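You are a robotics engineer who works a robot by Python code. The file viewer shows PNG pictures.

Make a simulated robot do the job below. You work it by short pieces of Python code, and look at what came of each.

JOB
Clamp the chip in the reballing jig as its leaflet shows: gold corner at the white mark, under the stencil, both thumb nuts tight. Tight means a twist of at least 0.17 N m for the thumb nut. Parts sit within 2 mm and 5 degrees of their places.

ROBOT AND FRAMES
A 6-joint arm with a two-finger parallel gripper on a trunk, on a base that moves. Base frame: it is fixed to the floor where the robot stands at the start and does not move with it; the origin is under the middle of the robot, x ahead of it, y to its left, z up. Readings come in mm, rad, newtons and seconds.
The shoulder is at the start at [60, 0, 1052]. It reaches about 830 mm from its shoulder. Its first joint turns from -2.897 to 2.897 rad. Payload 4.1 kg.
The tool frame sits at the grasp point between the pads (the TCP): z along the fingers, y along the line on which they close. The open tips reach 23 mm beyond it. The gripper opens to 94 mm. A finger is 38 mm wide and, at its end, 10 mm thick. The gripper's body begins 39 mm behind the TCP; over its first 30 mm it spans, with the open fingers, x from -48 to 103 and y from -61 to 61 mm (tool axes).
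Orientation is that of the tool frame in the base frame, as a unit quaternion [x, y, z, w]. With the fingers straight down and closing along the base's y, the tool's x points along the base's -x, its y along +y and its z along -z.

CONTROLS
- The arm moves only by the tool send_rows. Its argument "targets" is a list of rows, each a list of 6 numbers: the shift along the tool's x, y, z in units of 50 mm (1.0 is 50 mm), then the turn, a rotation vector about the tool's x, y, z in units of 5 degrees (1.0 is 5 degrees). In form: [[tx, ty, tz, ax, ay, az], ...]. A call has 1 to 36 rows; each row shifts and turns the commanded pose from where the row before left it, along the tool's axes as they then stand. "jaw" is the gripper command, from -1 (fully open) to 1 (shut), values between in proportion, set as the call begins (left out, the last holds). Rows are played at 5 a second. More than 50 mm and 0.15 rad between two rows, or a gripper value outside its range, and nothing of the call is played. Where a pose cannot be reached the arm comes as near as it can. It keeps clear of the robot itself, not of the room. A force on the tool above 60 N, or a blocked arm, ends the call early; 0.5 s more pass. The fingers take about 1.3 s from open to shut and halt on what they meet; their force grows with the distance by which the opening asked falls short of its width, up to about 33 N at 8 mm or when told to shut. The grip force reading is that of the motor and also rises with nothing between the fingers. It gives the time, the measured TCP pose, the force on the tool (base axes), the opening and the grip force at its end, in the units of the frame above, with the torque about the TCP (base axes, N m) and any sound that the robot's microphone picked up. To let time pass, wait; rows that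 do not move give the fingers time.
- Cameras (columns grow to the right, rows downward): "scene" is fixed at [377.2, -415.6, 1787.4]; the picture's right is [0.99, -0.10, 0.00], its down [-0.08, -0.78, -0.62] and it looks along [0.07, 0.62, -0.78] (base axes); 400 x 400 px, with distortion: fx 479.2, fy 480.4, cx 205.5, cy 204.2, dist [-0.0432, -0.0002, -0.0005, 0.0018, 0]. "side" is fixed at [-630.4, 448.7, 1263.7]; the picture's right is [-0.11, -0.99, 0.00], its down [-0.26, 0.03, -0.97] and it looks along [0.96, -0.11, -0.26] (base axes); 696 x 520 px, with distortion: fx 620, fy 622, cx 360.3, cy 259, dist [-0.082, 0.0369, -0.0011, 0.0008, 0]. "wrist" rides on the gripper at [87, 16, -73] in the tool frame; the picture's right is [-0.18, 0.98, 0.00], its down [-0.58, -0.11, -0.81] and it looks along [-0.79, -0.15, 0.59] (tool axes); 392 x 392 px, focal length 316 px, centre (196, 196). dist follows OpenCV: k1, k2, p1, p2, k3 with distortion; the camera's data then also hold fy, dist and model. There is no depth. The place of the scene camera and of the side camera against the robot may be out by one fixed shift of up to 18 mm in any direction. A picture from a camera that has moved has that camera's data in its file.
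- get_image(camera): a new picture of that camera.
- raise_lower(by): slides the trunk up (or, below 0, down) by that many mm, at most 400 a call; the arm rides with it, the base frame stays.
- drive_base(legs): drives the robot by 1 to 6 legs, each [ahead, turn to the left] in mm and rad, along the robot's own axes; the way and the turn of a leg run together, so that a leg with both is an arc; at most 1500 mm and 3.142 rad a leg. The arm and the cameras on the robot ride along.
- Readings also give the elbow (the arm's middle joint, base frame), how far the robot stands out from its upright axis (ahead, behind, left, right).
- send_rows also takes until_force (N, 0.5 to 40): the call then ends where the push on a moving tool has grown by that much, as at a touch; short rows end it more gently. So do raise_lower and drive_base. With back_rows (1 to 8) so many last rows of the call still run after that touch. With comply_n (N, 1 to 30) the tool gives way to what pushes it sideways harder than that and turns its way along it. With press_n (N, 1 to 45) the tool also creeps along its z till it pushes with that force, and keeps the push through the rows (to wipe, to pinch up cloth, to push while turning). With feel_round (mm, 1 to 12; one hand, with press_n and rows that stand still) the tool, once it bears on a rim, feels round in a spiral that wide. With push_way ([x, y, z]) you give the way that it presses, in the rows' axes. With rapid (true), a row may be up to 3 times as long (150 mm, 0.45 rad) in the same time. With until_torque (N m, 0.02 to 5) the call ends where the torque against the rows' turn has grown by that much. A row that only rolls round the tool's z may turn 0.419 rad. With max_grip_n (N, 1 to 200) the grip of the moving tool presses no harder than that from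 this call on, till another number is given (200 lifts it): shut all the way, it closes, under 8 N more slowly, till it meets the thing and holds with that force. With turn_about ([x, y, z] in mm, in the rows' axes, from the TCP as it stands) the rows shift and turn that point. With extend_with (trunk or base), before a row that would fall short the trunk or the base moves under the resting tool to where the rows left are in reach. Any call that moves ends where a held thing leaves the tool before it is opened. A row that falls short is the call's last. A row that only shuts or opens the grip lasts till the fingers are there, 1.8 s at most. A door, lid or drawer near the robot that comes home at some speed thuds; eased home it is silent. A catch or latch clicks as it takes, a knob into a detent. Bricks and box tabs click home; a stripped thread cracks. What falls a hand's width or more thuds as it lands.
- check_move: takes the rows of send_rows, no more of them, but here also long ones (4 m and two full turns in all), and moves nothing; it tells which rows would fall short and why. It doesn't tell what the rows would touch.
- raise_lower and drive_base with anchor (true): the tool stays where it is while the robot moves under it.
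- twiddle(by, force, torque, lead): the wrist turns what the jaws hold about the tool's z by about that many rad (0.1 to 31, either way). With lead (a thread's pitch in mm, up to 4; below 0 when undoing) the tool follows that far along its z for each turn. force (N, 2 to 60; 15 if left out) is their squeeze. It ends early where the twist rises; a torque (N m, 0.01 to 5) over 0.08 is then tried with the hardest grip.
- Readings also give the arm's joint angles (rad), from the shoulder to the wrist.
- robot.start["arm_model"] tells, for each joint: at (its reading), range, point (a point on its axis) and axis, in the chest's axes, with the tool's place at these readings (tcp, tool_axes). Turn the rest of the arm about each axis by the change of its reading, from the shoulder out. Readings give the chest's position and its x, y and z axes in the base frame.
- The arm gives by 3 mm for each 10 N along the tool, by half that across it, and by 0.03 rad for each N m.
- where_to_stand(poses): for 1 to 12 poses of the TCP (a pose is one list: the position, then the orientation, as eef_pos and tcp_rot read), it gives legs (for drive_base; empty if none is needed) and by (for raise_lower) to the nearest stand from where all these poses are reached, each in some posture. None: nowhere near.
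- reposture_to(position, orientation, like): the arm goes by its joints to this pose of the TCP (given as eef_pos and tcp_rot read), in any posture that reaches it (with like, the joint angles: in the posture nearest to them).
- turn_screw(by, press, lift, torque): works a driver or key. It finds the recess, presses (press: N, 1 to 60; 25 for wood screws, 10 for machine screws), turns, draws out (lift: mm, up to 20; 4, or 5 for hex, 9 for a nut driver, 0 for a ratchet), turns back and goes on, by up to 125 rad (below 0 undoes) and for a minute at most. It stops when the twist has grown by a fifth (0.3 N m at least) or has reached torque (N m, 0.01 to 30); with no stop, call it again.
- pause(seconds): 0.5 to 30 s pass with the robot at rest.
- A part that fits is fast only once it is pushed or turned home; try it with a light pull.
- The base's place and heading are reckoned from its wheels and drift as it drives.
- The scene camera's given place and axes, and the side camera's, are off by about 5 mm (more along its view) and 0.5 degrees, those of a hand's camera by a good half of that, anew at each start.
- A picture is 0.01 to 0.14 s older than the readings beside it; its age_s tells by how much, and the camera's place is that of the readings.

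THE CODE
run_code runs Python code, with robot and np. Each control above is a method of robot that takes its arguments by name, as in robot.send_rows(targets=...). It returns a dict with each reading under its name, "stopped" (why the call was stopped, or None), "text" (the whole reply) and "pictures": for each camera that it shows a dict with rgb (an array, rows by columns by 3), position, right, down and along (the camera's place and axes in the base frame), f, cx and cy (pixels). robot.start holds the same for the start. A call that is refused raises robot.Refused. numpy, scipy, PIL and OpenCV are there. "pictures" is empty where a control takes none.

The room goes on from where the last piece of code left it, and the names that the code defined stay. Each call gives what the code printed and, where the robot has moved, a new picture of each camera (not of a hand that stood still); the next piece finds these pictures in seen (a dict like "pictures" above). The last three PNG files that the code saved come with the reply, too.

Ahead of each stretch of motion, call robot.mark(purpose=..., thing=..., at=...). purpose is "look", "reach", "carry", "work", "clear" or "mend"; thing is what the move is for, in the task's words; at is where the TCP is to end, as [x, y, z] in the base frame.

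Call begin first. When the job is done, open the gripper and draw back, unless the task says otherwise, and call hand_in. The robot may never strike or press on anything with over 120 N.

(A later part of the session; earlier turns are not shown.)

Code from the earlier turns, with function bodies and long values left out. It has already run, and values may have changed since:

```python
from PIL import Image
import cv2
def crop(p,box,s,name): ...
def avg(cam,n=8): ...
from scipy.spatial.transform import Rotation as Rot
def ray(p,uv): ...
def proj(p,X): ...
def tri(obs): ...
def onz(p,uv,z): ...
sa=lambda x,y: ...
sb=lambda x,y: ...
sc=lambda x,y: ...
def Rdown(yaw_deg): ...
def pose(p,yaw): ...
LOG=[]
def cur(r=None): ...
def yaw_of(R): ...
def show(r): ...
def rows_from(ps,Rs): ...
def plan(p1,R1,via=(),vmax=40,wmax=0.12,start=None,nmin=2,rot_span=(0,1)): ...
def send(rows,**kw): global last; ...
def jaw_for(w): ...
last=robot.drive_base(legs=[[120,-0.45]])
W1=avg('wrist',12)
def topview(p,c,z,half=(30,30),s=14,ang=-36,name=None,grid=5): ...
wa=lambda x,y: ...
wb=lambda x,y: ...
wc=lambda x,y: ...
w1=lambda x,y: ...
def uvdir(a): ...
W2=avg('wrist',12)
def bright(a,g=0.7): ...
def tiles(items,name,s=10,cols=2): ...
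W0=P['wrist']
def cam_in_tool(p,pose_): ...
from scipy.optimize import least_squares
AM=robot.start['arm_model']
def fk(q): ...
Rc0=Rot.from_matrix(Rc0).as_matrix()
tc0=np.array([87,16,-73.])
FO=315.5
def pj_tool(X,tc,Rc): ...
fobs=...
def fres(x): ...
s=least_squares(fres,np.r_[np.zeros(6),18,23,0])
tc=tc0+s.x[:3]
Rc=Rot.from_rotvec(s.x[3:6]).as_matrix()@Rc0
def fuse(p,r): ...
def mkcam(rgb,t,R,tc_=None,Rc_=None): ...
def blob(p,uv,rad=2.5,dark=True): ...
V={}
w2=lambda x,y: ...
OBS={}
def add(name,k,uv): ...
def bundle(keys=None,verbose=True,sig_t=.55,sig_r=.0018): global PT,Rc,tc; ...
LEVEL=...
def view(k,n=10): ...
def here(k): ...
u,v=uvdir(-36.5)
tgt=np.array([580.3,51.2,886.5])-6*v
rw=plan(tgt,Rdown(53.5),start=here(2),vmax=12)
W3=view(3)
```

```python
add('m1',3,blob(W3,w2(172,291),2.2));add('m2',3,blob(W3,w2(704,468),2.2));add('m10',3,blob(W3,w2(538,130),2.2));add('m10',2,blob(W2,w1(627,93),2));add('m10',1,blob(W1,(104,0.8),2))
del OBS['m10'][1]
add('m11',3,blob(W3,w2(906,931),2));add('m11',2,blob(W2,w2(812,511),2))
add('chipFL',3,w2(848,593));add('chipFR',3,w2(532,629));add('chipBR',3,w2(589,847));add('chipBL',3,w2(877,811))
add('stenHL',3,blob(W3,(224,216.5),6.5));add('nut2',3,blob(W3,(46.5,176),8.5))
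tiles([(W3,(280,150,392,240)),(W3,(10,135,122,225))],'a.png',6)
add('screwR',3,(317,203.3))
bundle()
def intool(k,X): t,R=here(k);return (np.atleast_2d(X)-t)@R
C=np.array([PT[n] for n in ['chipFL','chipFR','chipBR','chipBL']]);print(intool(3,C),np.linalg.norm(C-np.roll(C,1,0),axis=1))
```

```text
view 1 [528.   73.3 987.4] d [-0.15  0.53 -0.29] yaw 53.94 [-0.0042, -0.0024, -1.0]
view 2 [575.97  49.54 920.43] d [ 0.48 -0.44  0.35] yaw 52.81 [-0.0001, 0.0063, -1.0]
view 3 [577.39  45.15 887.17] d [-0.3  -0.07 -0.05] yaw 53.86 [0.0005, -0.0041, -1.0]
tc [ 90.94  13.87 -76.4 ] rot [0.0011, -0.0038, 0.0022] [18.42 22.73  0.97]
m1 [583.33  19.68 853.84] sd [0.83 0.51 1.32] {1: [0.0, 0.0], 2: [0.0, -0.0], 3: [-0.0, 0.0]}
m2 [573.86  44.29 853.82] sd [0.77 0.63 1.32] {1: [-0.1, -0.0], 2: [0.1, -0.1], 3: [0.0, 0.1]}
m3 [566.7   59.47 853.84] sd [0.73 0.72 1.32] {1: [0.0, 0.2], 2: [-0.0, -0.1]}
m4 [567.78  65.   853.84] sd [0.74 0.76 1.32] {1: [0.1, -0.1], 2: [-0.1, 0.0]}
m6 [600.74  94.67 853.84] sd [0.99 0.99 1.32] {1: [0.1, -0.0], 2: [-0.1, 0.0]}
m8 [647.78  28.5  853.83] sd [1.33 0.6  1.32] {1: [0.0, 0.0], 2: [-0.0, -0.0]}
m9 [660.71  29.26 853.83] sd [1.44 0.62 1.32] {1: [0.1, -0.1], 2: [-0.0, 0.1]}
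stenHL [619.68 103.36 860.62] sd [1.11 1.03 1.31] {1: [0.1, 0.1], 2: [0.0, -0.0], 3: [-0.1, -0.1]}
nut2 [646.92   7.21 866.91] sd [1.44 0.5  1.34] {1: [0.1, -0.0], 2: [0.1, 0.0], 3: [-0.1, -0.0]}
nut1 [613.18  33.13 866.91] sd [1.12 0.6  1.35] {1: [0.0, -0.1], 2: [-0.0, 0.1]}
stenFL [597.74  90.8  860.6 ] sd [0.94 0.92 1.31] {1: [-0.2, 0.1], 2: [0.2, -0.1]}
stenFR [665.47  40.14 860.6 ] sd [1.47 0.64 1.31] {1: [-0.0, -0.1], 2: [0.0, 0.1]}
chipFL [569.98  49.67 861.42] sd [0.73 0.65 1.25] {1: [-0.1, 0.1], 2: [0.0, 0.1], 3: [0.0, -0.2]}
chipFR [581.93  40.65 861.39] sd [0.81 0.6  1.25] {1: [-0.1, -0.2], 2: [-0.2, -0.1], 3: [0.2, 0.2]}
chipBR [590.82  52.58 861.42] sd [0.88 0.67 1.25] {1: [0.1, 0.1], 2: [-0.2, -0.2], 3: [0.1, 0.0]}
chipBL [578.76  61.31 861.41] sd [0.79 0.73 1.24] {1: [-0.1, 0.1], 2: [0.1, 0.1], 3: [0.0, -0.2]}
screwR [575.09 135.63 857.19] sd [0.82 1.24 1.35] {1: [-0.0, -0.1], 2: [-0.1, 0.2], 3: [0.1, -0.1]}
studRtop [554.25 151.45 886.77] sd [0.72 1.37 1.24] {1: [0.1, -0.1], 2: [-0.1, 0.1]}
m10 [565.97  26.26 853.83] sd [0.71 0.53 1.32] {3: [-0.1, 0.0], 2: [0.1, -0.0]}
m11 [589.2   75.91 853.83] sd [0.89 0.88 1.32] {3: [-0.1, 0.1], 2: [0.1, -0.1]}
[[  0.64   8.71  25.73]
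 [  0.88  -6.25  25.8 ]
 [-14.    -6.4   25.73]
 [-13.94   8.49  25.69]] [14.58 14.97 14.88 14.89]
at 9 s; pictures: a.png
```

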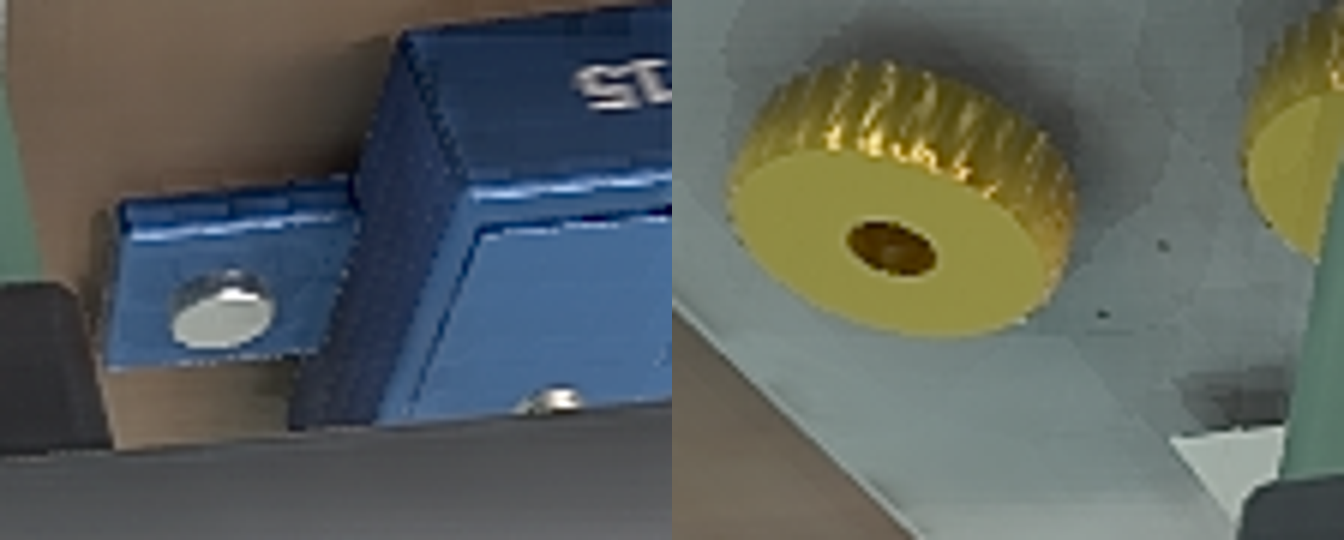

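```python
t,R=here(3)
robot.mark(purpose='reach',thing='chip',at=(t+R@[0,1.1,5.9]).tolist())
r=send([[0,.55/50,3.4/50,0,0,0],[0,.55/50,2.5/50,0,0,0],[0]*6])
r=send([[0]*6],jaw=1,max_grip_n=7)
r=send([[0]*6]*2) if r['width']>16 else r
W4=view(4)
tiles([(W4,(140,70,260,180))],'a.png',10)
```

```text
t 9.7 pos [575.8  46.2 880.9] yaw 53.74 zax [-0.0036, -0.0018, -1.0] F [0.0, -0.3, -0.4] T [0.03, -0.04, 0.03] w 22.9 gf 0.1 stopped None
t 11.1 pos [575.9  46.1 880.6] yaw 53.74 zax [-0.0036, -0.0018, -1.0] F [-0.2, -0.4, 0.7] T [-0.01, 0.02, 0.0] w 14.5 gf 5.5 stopped None
view 4 fused [575.76  45.72 880.48] yaw 53.74 [-0.0016, -0.0015, -1.0] | [575.9  46.1 880.6] [576.04  44.78 880.91] [575.35  46.29 879.94]
at 11 s; pictures: scene, wrist, side, a.png
```

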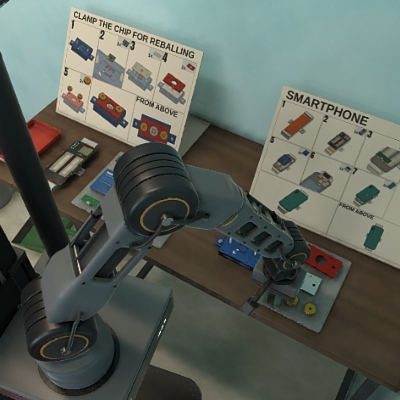

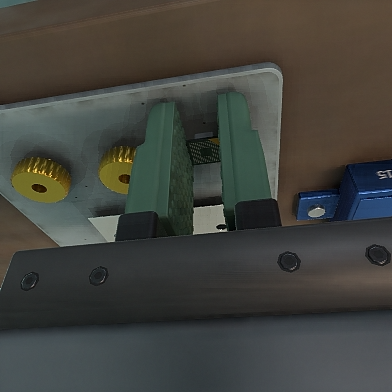

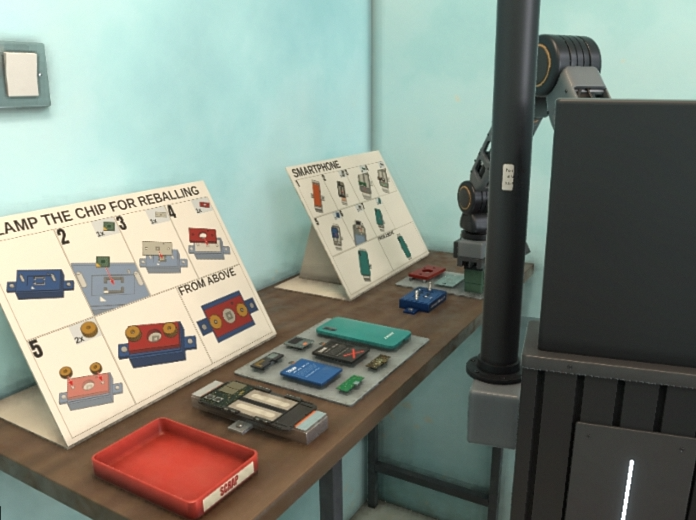

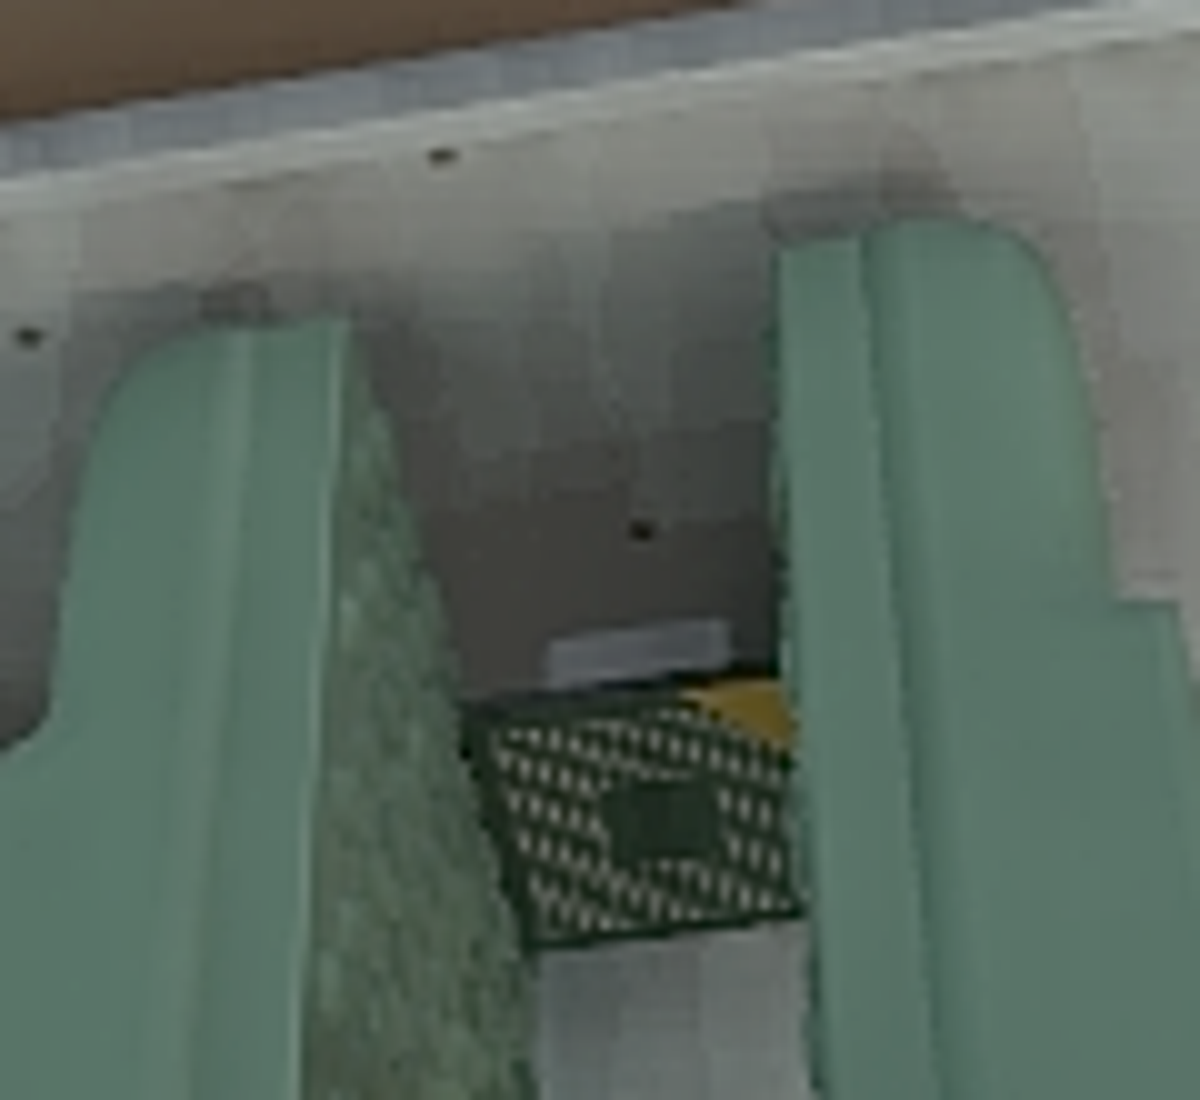

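```python
w4=lambda x,y:(140+x/10,70+y/10)
add('m1',4,blob(W4,w4(29,337),2.2));add('m2',4,blob(W4,w4(641,530),2.2));add('m10',4,blob(W4,w4(441,155),2.2))
add('nut2',4,blob(W4,(39,188),8.5));add('screwR',4,(316,212.3))
bundle(verbose=False)
C=np.array([PT[n] for n in ['chipFL','chipFR','chipBR','chipBL']]);print(intool(4,C))
def overlay(p,cam,polys,box,s,name,g=.7):
    im=np.array(Image.fromarray(bright(p['rgb'],g)).crop(box).resize(((box[2]-box[0])*s,(box[3]-box[1])*s),Image.BICUBIC))
    cols=[(255,0,255),(0,255,255),(255,255,0),(255,80,0)]
    for i,X in enumerate(polys):
        q=(proj(cam,np.array(X,float))-box[:2])*s
        if len(q)==1: cv2.drawMarker(im,tuple(int(a) for a in q[0]),cols[i%4],cv2.MARKER_CROSS,14,1)
        else: cv2.polylines(im,[np.round(q).astype(np.int32)],True,cols[i%4],1,cv2.LINE_AA)
    Image.fromarray(im).save(name)
overlay(W4,V[4]['cam'],[C],(170,125,235,180),16,'a.png')
tiles([(W2,(310,95,392,205))],'b.png',10)
```

```text
view 1 [527.97  73.27 987.43] d [-0.18  0.51 -0.27] yaw 53.93 [-0.0042, -0.0024, -1.0]
view 2 [576.    49.44 920.36] d [ 0.5  -0.55  0.28] yaw 52.81 [-0.0001, 0.0062, -1.0]
view 3 [577.41  45.02 887.05] d [-0.28 -0.2  -0.17] yaw 53.86 [0.0006, -0.0043, -1.0]
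view 4 [575.75  45.95 880.64] d [-0.01  0.23  0.16] yaw 53.76 [-0.0017, -0.0013, -1.0]
tc [ 90.89  13.89 -76.43] rot [0.0013, -0.0034, 0.0023] [18.41 22.73  0.97]
[[  0.31   6.73  19.53]
 [  0.52  -8.27  19.55]
 [-14.38  -8.38  19.5 ]
 [-14.29   6.53  19.51]]
at 11 s; pictures: a.png, b.png
```

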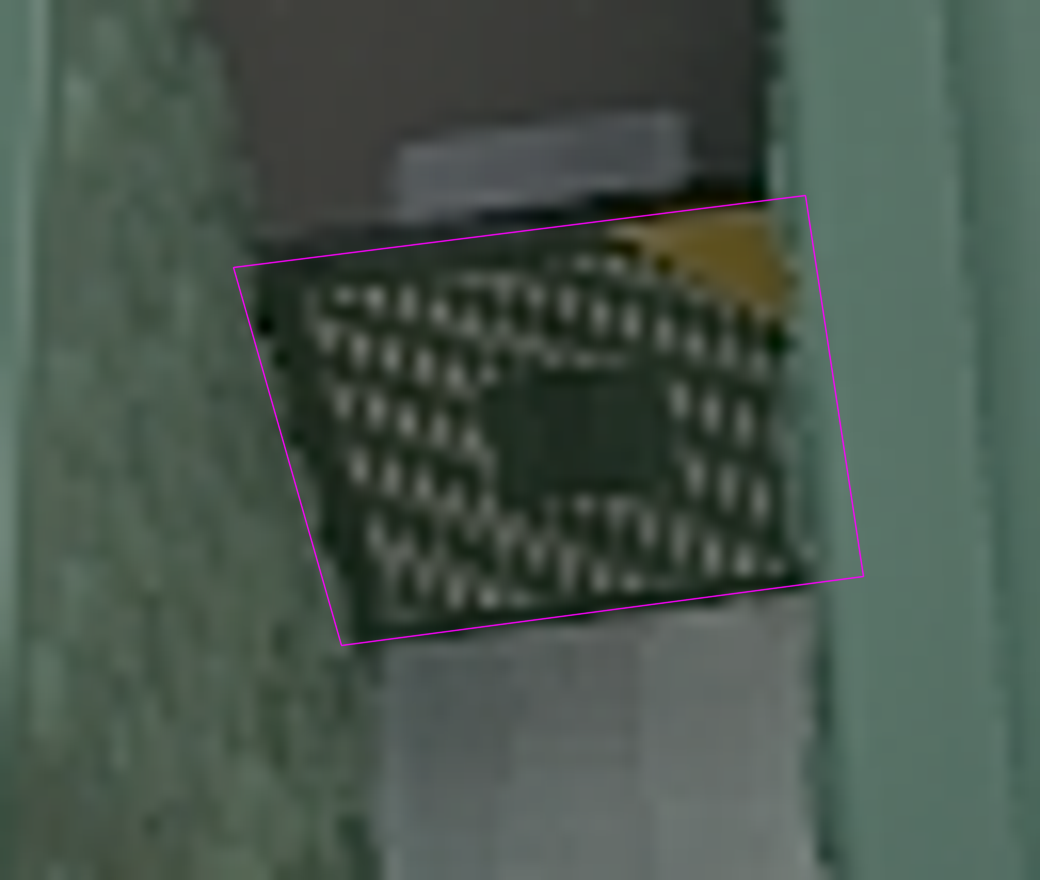

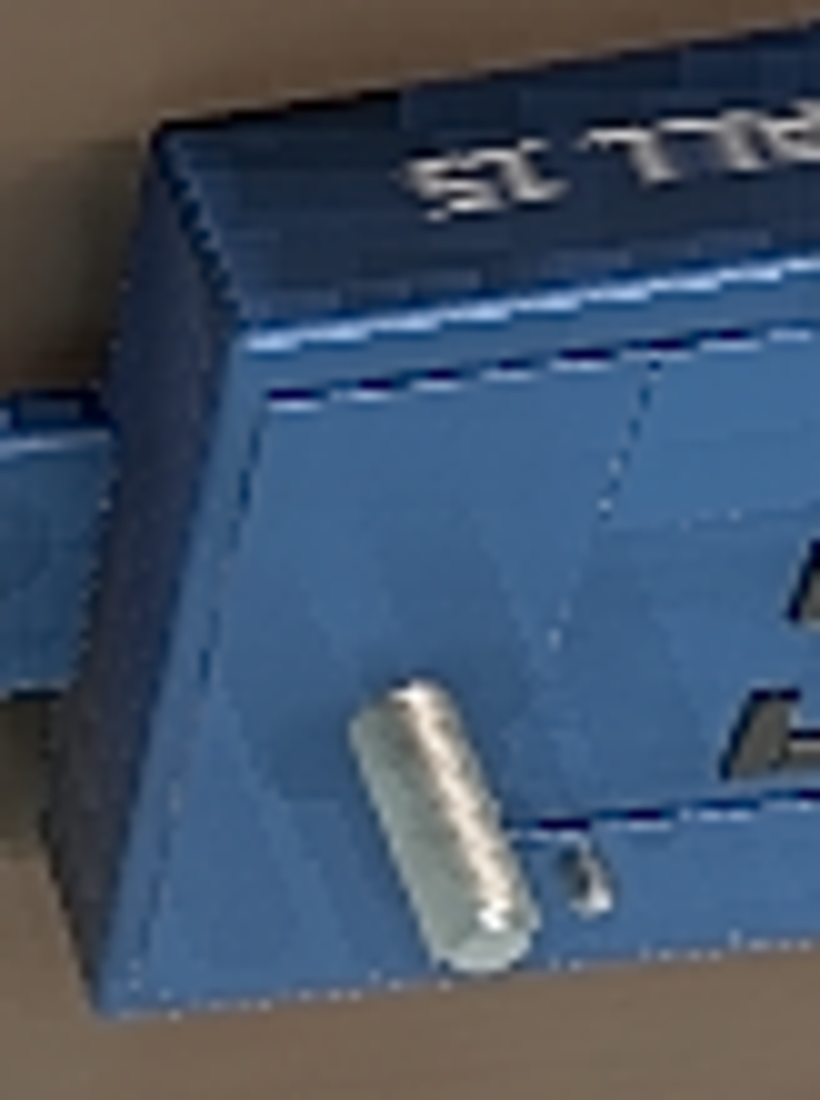

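```python
wj=lambda x,y:(310+x/10,95+y/10)
add('landFR',1,wa(72,365));add('landFR',2,wj(265,410))
add('jigBR',1,wa(118,997));add('jigBR',2,wj(98,1018))
add('pin',1,wa(478,855));add('pin',2,wj(593,898))
add('nestBRo',1,wa(577,748));add('nestBRo',2,wj(725,780))
add('studRtop',2,wj(485,940))
add('jigFRbot',1,wa(30,150));add('jigFRbot',2,wj(155,125))
bundle(verbose=False)
for n in ['landFR','jigBR','pin','nestBRo','studRtop','jigFRbot','m1','chipFL']: print(n,PT[n])
c=onz(V[1]['cam'],wa(740,600),867.5);print(c)
topview(V[1]['cam'],c,867.5,(48,34),13,ang=-37,name='a.png')
```

```text
view 1 [527.99  73.27 987.45] d [-0.15  0.51 -0.25] yaw 53.94 [-0.0046, -0.0026, -1.0]
view 2 [575.97  49.43 920.33] d [ 0.48 -0.55  0.26] yaw 52.80 [0.0003, 0.0064, -1.0]
view 3 [577.4   45.02 887.05] d [-0.29 -0.2  -0.17] yaw 53.86 [0.0006, -0.0043, -1.0]
view 4 [575.75  45.95 880.64] d [-0.01  0.23  0.16] yaw 53.75 [-0.0017, -0.0013, -1.0]
tc [ 90.9   13.89 -76.42] rot [0.0013, -0.0035, 0.0023] [18.42 22.73  0.97]
landFR [547.27 121.69 869.97]
jigBR [584.94 170.12 867.28]
pin [553.6  173.89 872.75]
nestBRo [544.04 173.79 868.97]
studRtop [554.36 151.34 886.96]
jigFRbot [546.63 118.8  849.17]
m1 [583.46  19.61 853.55]
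chipFL [570.09  49.64 861.14]
[528.83 172.09 867.5 ]
at 11 s; pictures: a.png
```

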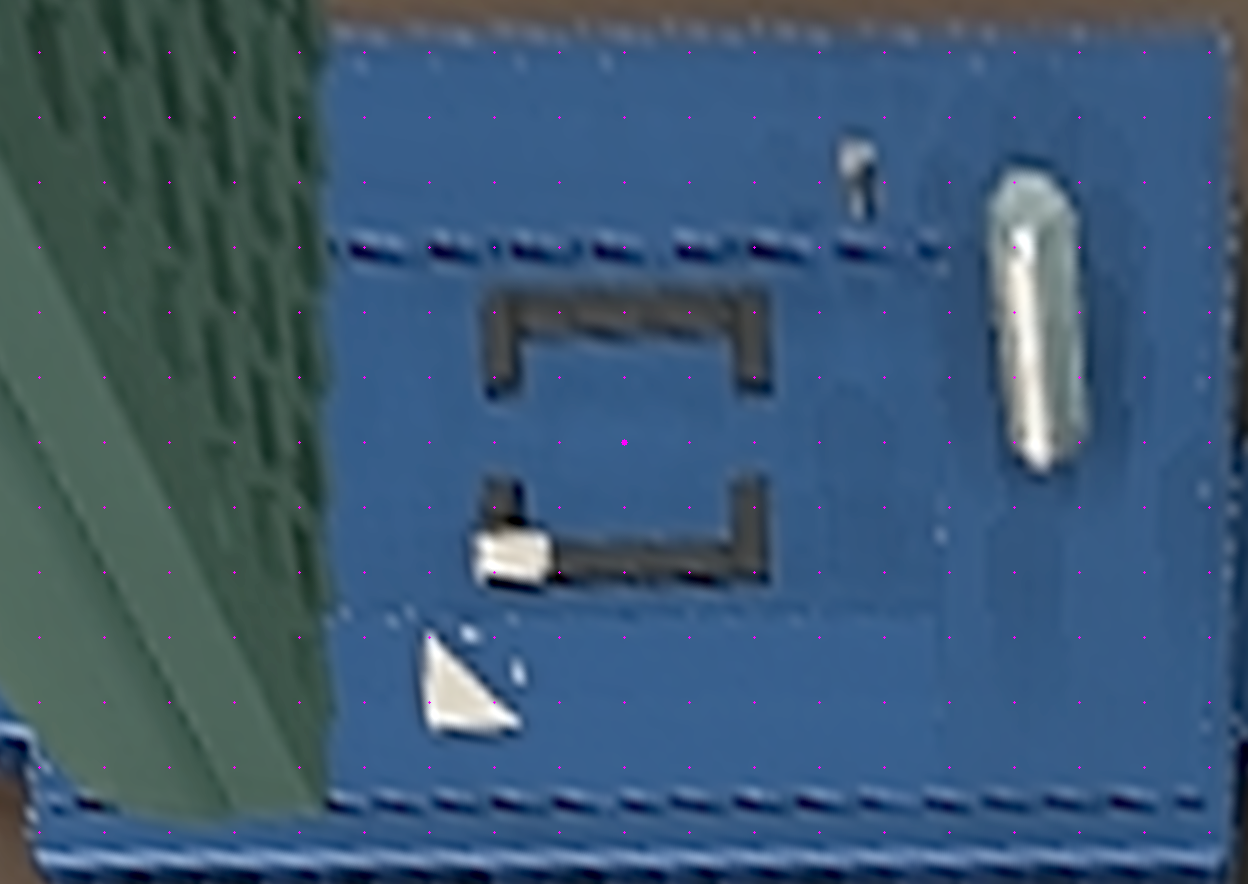

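```python
u,v=uvdir(-37.2)
nest=onz(V[1]['cam'],wa(740,600),869)+0.2*u+0.3*v;print(nest)
t,R=here(4)
tgt=nest-7*v+[0,0,23+16]
robot.mark(purpose='carry',thing='chip',at=tgt.tolist())
rw=plan(tgt,Rdown(52.8),via=[t+[0,0,75],tgt+[0,0,50]],start=(t,R),vmax=22);print(tgt,len(rw))
def trace(rw,start):
    p,R=start;o=[p]
    for x in rw:
        p=p+R@np.array(x[:3])*50;R=R@Rot.from_rotvec(np.radians(5)*np.array(x[3:])).as_matrix();o.append(p)
    return np.array(o),R
print(trace(rw,(t,R))[0])
r=send(rw+[[0]*6])
W5=view(5)
tiles([(W5,(100,40,310,220))],'a.png',6)
```

```text
[528.68 170.96 869.  ]
[524.45 165.38 908.  ] 11
[[575.75  45.95 880.64]
 [575.52  46.48 889.05]
 [574.19  49.58 901.75]
 [570.76  57.58 916.09]
 [564.93  71.15 928.67]
 [557.37  88.74 937.33]
 [549.03 108.16 941.47]
 [540.73 127.48 941.11]
 [533.3  144.77 936.29]
 [527.72 157.75 927.3 ]
 [524.96 164.18 916.3 ]
 [524.45 165.38 908.  ]]
t 13.9 pos [524.3 164.  907.2] yaw 52.87 zax [0.0027, -0.0009, -1.0] F [-1.3, 0.2, -0.2] T [-0.01, -0.01, -0.02] w 14.5 gf 5.9 stopped None
view 5 fused [524.58 164.58 907.79] yaw 52.84 [0.0036, 0.0003, -1.0] | [524.3 164.  907.2] [525.07 164.79 908.35] [524.37 164.95 907.82]
at 14 s; pictures: scene, wrist, side, a.png
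```

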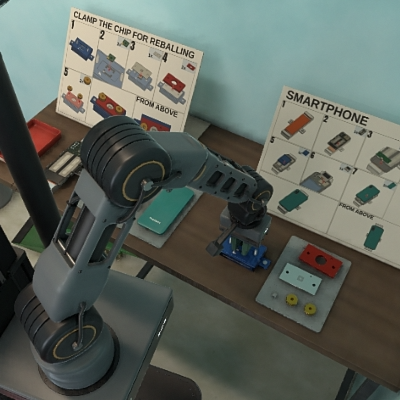

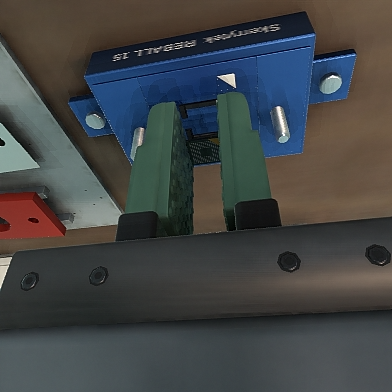

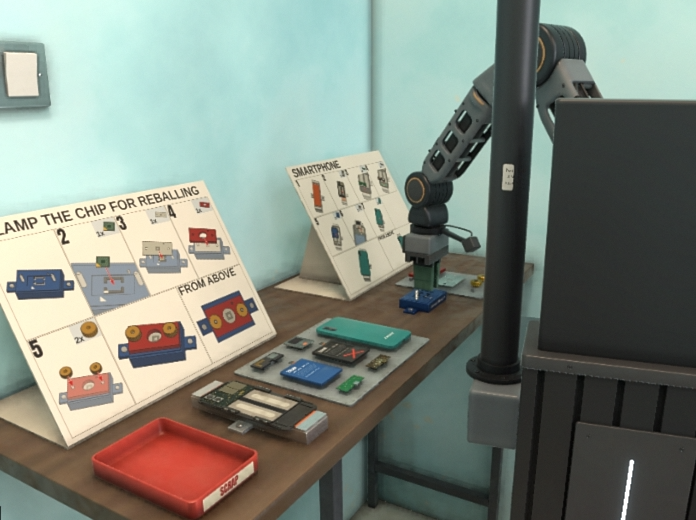

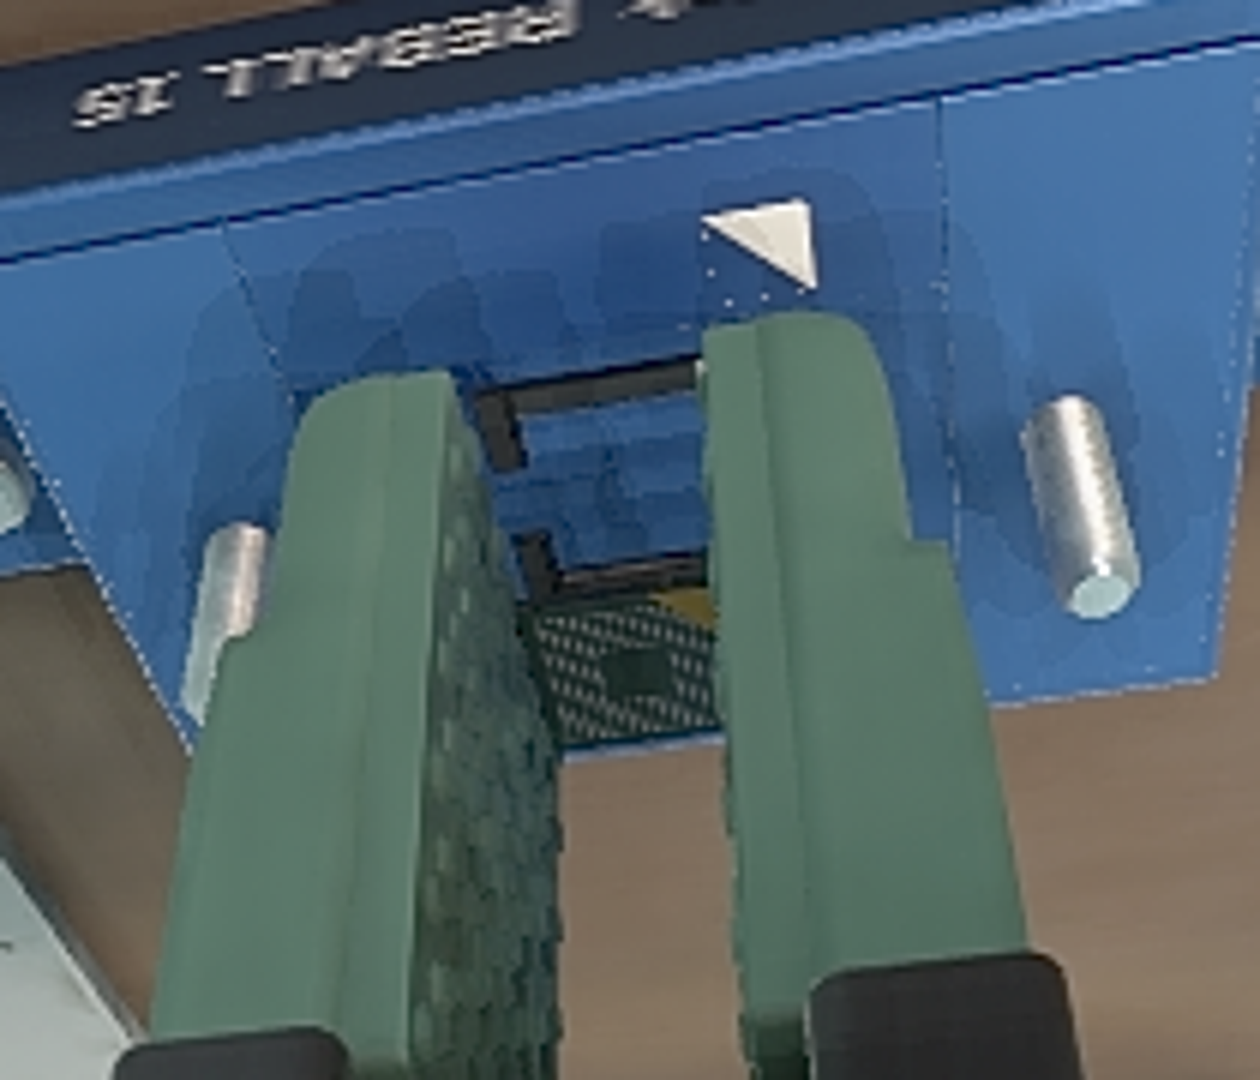

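```python
tiles([(W5,(60,40,160,140)),(W5,(260,5,360,105))],'a.png',7)
tiles([(W5,(170,65,245,170))],'b.png',12)
tiles([(W5,(0,125,100,245)),(W1,(280,45,392,165))],'c.png',7)
```

```text
at 14 s; pictures: a.png, b.png, c.png
```

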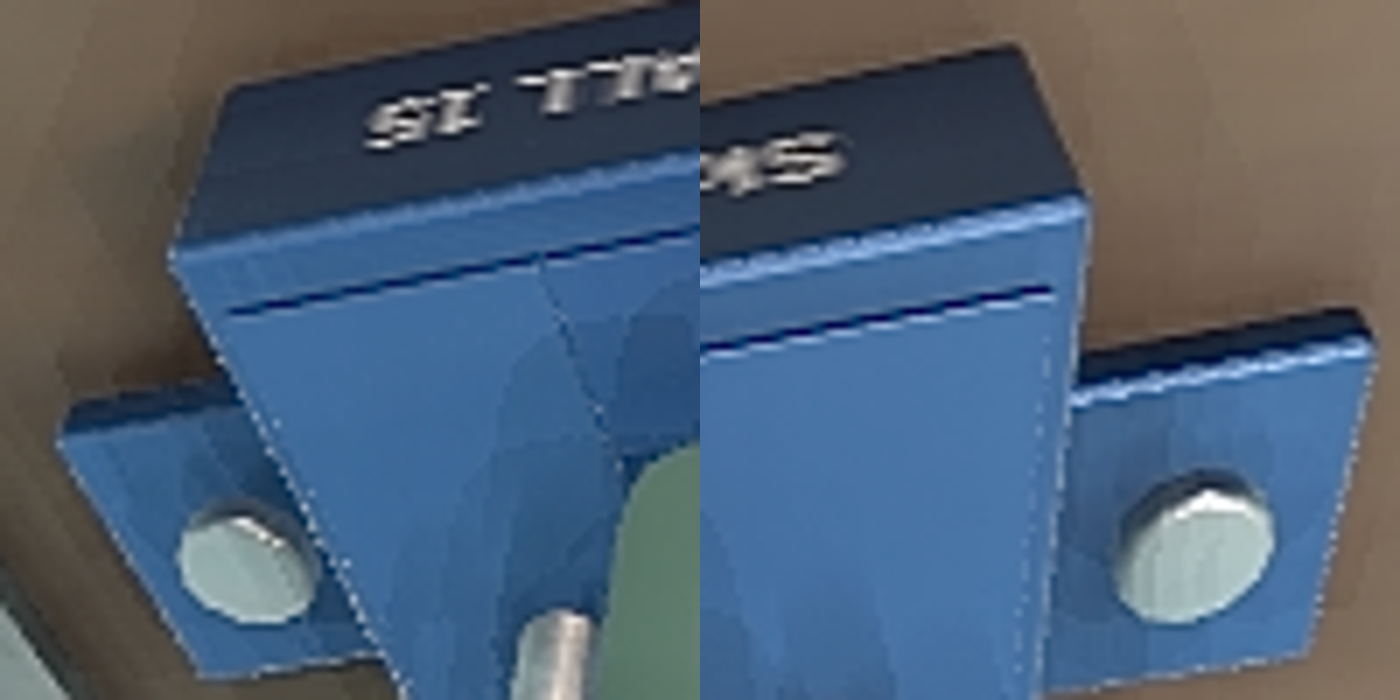

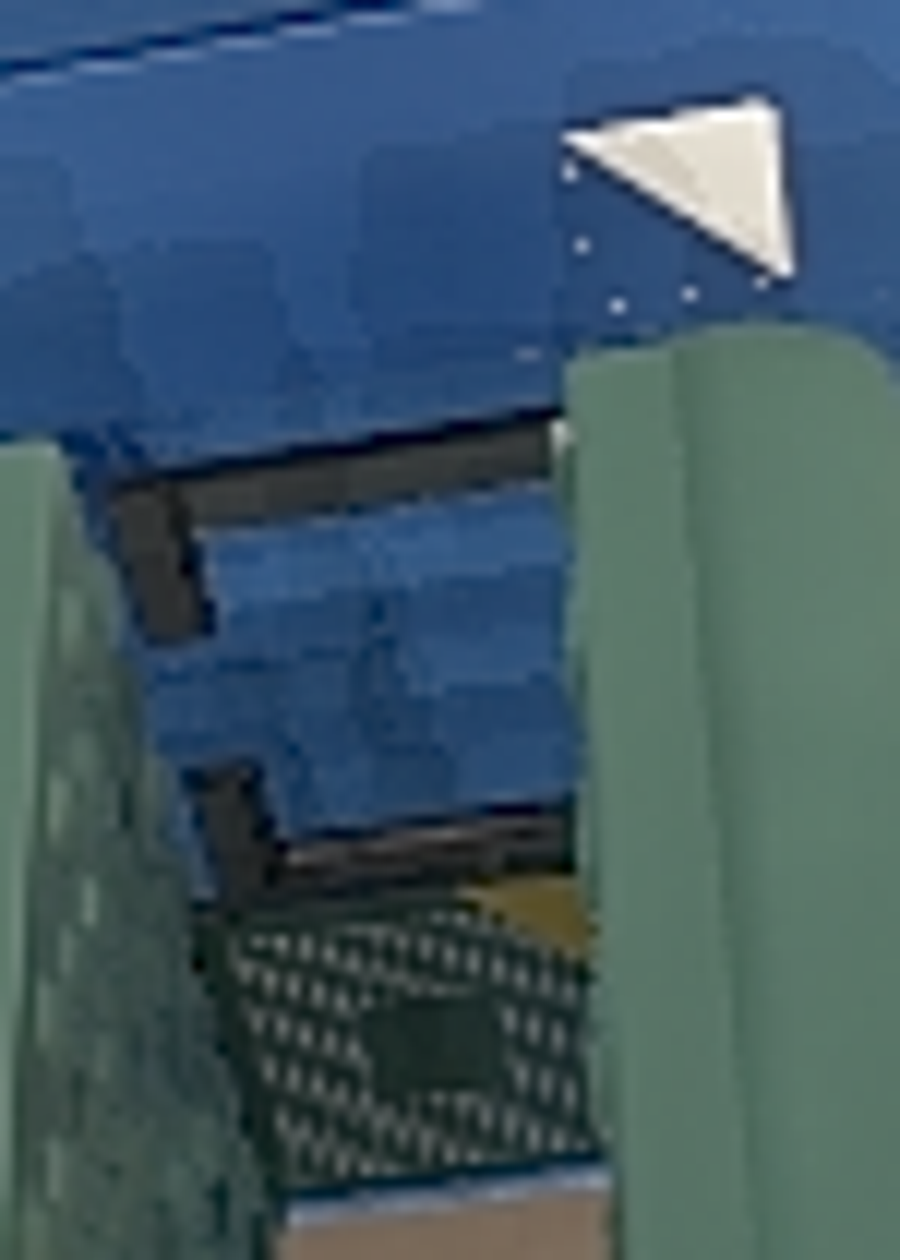

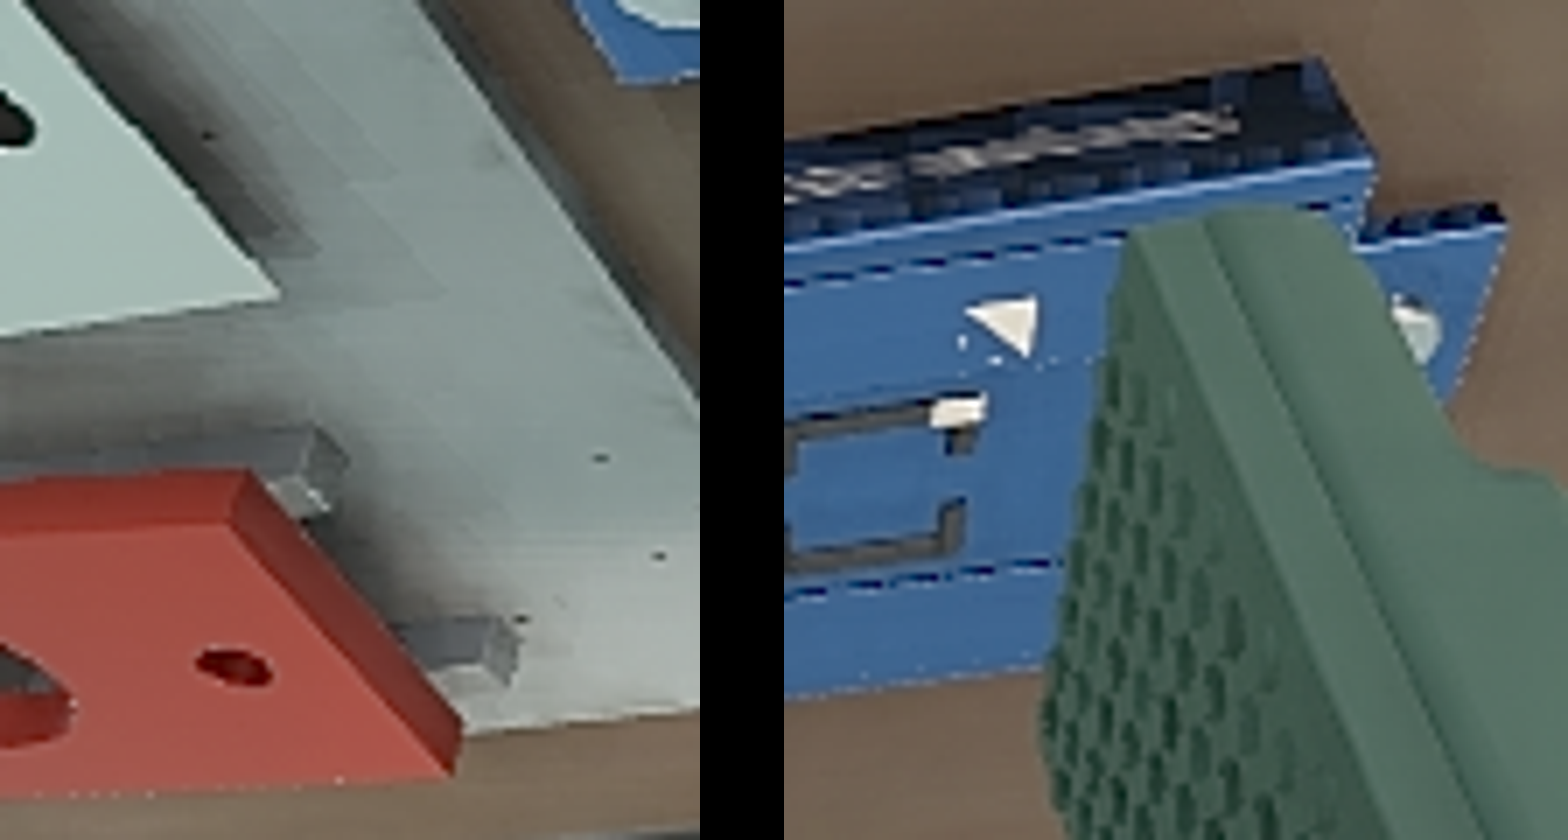

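```python
a5=lambda x,y:(60+x/7,40+y/7);b5=lambda x,y:(260+(x-700)/7,5+y/7);c5=lambda x,y:(170+x/12,65+y/12);d5=lambda x,y:(x/7,125+y/7);e1=lambda x,y:(280+(x-784)/7,45+y/7);f5=lambda x,y:(100+x/6,40+y/6)
add('landFR',5,a5(229,318));add('screwR',5,a5(245,571))
add('screwR',1,w1(757,403));add('screwR',3,(280+222/6,150+317/6));add('screwR',2,w1(1055,548))
add('jigFRbot',5,a5(228,88))
add('jigFLbot',5,b5(1018,43));add('jigFLbot',1,e1(1320,58))
add('triA',5,c5(775,100));add('triA',1,wa(1003,303))
add('triB',5,c5(555,135));add('triB',1,wa(885,322))
add('triC',5,c5(795,283));add('triC',1,wa(990,400))
add('nestFRo',5,c5(108,497));add('nestFRo',1,wa(586,510))
add('nestFRi',5,c5(181,529));add('nestFRi',1,wa(624,526))
add('stenBL',5,d5(283,294));add('stenBL',1,wc(952,443))
add('redFL',5,d5(229,521));add('redFL',1,wc(868,630))
add('redBL',5,d5(455,776));add('redBL',1,wc(920,868))
add('redHL',5,d5(233,667));add('redHL',1,wc(794,762))
add('m12',5,blob(W5,d5(601,458),2));add('m12',1,blob(W1,wc(1103,596),1.6))
add('m13',5,blob(W5,d5(659,556),2));add('m13',1,blob(W1,wc(1116,684),1.6))
add('tabR',5,a5(202,679));add('tabR',1,w1(722,437));add('tabR',2,w1(997,586));add('tabR',3,(280+105/6,150+370/6))
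LEVEL+=[['landFR','triA','triB','triC'],['nestFRo','nestFRi','nestBRo'],['redFL','redBL','redHL'],['jigFRbot','jigFLbot']]
bundle()
zl=PT['triA'][2];cam=V[5]['cam']
A=onz(cam,a5(229,318),zl);B=onz(cam,b5(1053,293),zl);print(A,B,np.linalg.norm(A-B),np.degrees(np.arctan2(*(A-B)[1::-1])))
topview(cam,nest,PT['nestFRo'][2],(48,34),13,ang=-37.2,name='a.png')
```

```text
view 1 [528.04  73.04 987.03] d [-0.1   0.28 -0.66] yaw 53.98 [-0.0046, -0.003, -1.0]
view 2 [575.86  49.38 920.19] d [ 0.36 -0.61  0.11] yaw 52.82 [0.0008, 0.0056, -1.0]
view 3 [577.32  44.91 887.18] d [-0.37 -0.31 -0.04] yaw 53.84 [0.0005, -0.0033, -1.0]
view 4 [575.72  45.88 880.73] d [-0.05  0.16  0.25] yaw 53.75 [-0.0017, -0.0012, -1.0]
view 5 [524.74 165.01 908.05] d [0.16 0.43 0.26] yaw 52.83 [0.0036, 0.0003, -1.0]
tc [ 90.9   13.98 -76.41] rot [0.0021, -0.0034, 0.0024] [18.43 22.73  0.97]
m1 [582.9   19.26 854.38] sd [0.58 0.36 0.86] {1: [0.1, 0.0], 2: [0.0, -0.0], 3: [-0.1, 0.0], 4: [-0.0, -0.0]}
m2 [573.46  43.74 854.36] sd [0.53 0.41 0.86] {1: [-0.1, -0.0], 2: [0.1, -0.0], 3: [0.0, 0.1], 4: [-0.0, 0.0]}
m3 [566.33  58.82 854.37] sd [0.52 0.46 0.86] {1: [-0.0, 0.2], 2: [0.0, -0.1]}
m4 [567.4   64.32 854.37] sd [0.52 0.48 0.86] {1: [0.1, -0.1], 2: [-0.0, 0.1]}
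m6 [600.18  93.84 854.37] sd [0.67 0.6  0.86] {1: [0.0, -0.1], 2: [-0.0, 0.0]}
m8 [647.11  28.06 854.37] sd [0.89 0.42 0.86] {1: [0.0, 0.0], 2: [-0.0, -0.0]}
m9 [659.99  28.82 854.37] sd [0.95 0.44 0.86] {1: [0.1, -0.1], 2: [-0.0, 0.1]}
stenHL [619.25 102.69 860.89] sd [0.76 0.65 0.86] {1: [0.1, 0.1], 2: [0.0, 0.0], 3: [-0.1, -0.2]}
nut2 [646.39   6.89 867.27] sd [1.03 0.4  0.94] {1: [0.1, -0.0], 2: [0.0, 0.0], 3: [-0.1, 0.0], 4: [-0.0, -0.0]}
nut1 [612.71  32.7  867.27] sd [0.8  0.43 0.94] {1: [0.1, -0.1], 2: [-0.1, 0.1]}
stenFL [597.33  90.14 860.87] sd [0.66 0.58 0.86] {1: [-0.3, 0.1], 2: [0.2, -0.1]}
stenFR [664.97  39.73 860.87] sd [0.99 0.46 0.87] {1: [-0.0, -0.1], 2: [0.0, 0.1]}
chipFL [569.61  49.09 861.92] sd [0.53 0.43 0.84] {1: [-0.1, 0.1], 2: [0.0, 0.1], 3: [0.1, -0.3]}
chipFR [581.51  40.12 861.89] sd [0.58 0.41 0.84] {1: [-0.1, -0.2], 2: [-0.2, -0.1], 3: [0.2, 0.2]}
chipBR [590.36  52.   861.91] sd [0.62 0.45 0.84] {1: [0.1, 0.1], 2: [-0.2, -0.1], 3: [0.1, 0.0]}
chipBL [578.34  60.67 861.91] sd [0.56 0.48 0.84] {1: [-0.1, 0.1], 2: [0.1, 0.2], 3: [0.0, -0.2]}
screwR [575.02 135.16 857.18] sd [0.56 0.67 0.81] {1: [0.0, -0.1], 2: [-0.1, 0.1], 3: [-0.1, 0.2], 4: [0.1, 0.0], 5: [0.1, -0.3]}
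studRtop [554.05 150.51 887.13] sd [0.56 0.97 0.93] {1: [-0.1, 0.1], 2: [0.1, -0.1]}
m10 [565.63  25.79 854.37] sd [0.5  0.37 0.86] {3: [-0.1, 0.0], 2: [0.1, -0.0], 4: [0.0, 0.0]}
m11 [588.74  75.17 854.37] sd [0.61 0.55 0.86] {3: [-0.1, 0.0], 2: [0.1, -0.0]}
landFR [547.25 121.97 869.06] sd [0.48 0.62 0.79] {1: [0.5, 0.1], 2: [-0.0, -0.5], 5: [-0.2, 0.3]}
jigBR [584.52 169.24 867.51] sd [0.79 1.21 1.16] {1: [0.1, -0.2], 2: [-0.1, 0.2]}
pin [553.3  173.01 872.91] sd [0.6  1.13 1.06] {1: [0.0, -0.1], 2: [-0.0, 0.1]}
nestBRo [543.73 172.69 869.32] sd [0.54 0.95 0.89] {1: [-0.0, -0.1], 2: [0.0, 0.1]}
jigFRbot [546.16 117.44 850.25] sd [0.49 0.61 0.86] {1: [-0.3, -0.2], 2: [0.1, -0.0], 5: [0.1, 0.1]}
jigFLbot [472.99 172.2  850.25] sd [0.46 0.86 0.87] {5: [-0.1, -0.0], 1: [0.1, 0.1]}
triA [503.23 161.8  869.07] sd [0.43 0.79 0.8 ] {5: [0.0, -0.1], 1: [-0.0, 0.1]}
triB [509.16 157.31 869.08] sd [0.43 0.77 0.8 ] {5: [0.1, 0.0], 1: [-0.1, -0.1]}
triC [507.59 167.68 869.08] sd [0.44 0.82 0.8 ] {5: [0.1, 0.0], 1: [-0.1, -0.1]}
nestFRo [530.89 155.53 869.32] sd [0.52 0.78 0.89] {5: [-0.0, 0.1], 1: [0.1, -0.1]}
nestFRi [530.07 158.49 869.34] sd [0.52 0.79 0.89] {5: [0.1, -0.0], 1: [-0.2, 0.0]}
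stenBL [625.3  126.76 860.87] sd [0.85 0.67 0.86] {5: [-0.1, -0.0], 1: [0.1, 0.1]}
redFL [648.81 133.24 869.07] sd [1.05 0.74 0.92] {5: [0.3, 0.0], 1: [-0.5, -0.3]}
redBL [681.39 168.17 869.02] sd [1.25 0.94 0.92] {5: [-0.2, 0.0], 1: [0.3, 0.1]}
redHL [674.63 142.44 869.03] sd [1.17 0.8  0.92] {5: [-0.1, 0.1], 1: [0.1, -0.0]}
m12 [637.72 160.42 854.37] sd [0.95 0.85 0.86] {5: [0.0, 0.1], 1: [-0.0, -0.1]}
m13 [649.34 172.68 854.38] sd [1.03 0.92 0.86] {5: [0.1, -0.0], 1: [-0.1, -0.0]}
tabR [589.62 138.47 854.82] sd [0.63 0.7  0.84] {5: [-0.1, -0.3], 1: [0.3, 0.5], 2: [-0.2, -0.1], 3: [0.1, 0.1]}
[547.06 121.98 869.07] [476.67 174.69 869.07] 87.94562888001877 -36.827696176447276
at 14 s; pictures: a.png
```

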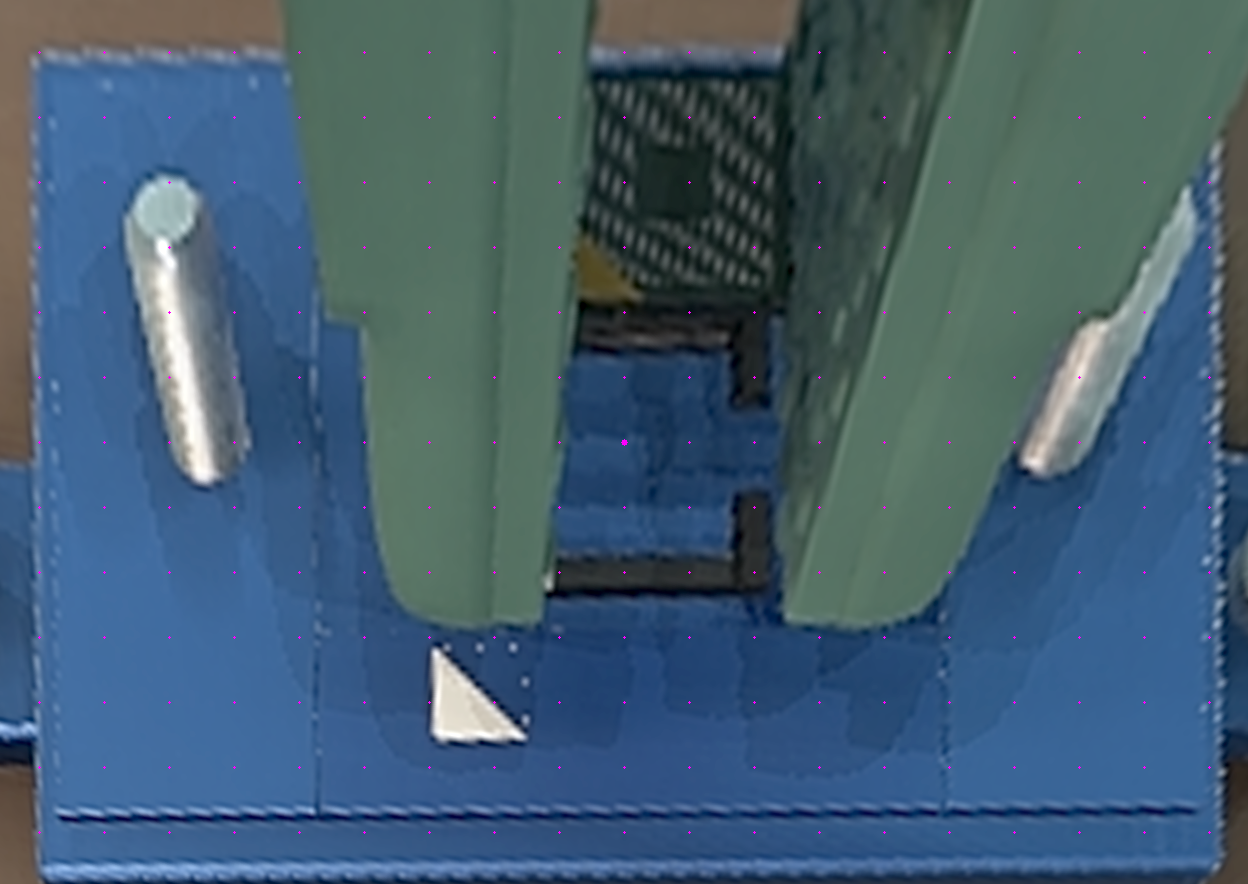

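```python
u,v=uvdir(-36.9)
N0=nest+0.5*u-0.45*v;N0[2]=869.1
C=np.array([PT[n] for n in ['chipFL','chipFR','chipBR','chipBL']]);ct=intool(4,C).mean(0);print('chip in tool',ct)
camT=mkcam(None,np.zeros(3),np.eye(3))
for z in (19,19.5,20,20.5): print(z,onz(camT,c5(433,1042),z),onz(camT,(170+578/16,125+430/16),z))
print('nest in tool',intool(5,N0))
t,R=here(5);R1=Rdown(53.1)
chipT=np.array([-6.9,0,19.3])
tgt=N0-R1@np.array([chipT[0],chipT[1],23]);print(tgt)
robot.mark(purpose='carry',thing='chip',at=tgt.tolist())
rw=plan(tgt+[0,0,3],R1,start=(t,R),vmax=6)
r=send(rw+[[0,0,1/50,0,0,0]]*6,until_force=2.5)
W6=view(6)
tiles([(W6,(165,90,245,180))],'a.png',13)
```

```text
chip in tool [-6.24 -0.72 18.81]
19 [-6.5  -0.31 19.  ] [-6.53 -0.29 19.  ]
19.5 [-7.01 -0.38 19.5 ] [-7.04 -0.37 19.5 ]
20 [-7.52 -0.46 20.  ] [-7.55 -0.44 20.  ]
20.5 [-8.03 -0.53 20.5 ] [-8.06 -0.52 20.5 ]
nest in tool [[-6.58  0.06 38.97]]
[524.66 164.78 892.1 ]
t 15.8 pos [524.7 166.6 892.9] yaw 52.87 zax [0.0027, -0.0009, -1.0] F [-0.4, 0.1, 0.7] T [0.02, 0.01, -0.01] w 14.5 gf 5.3 stopped stopped in row 7: the force on the tool changed by as much as was asked; the commanded pose now lies on the row's line, as far along as the tool got
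view 6 fused [525.14 166.25 893.12] yaw 52.90 [0.003, -0.0005, -1.0] | [524.7 166.6 892.9] [526.56 166.3  892.77] [524.15 165.86 893.68]
at 16 s; pictures: scene, wrist, side, a.png
```

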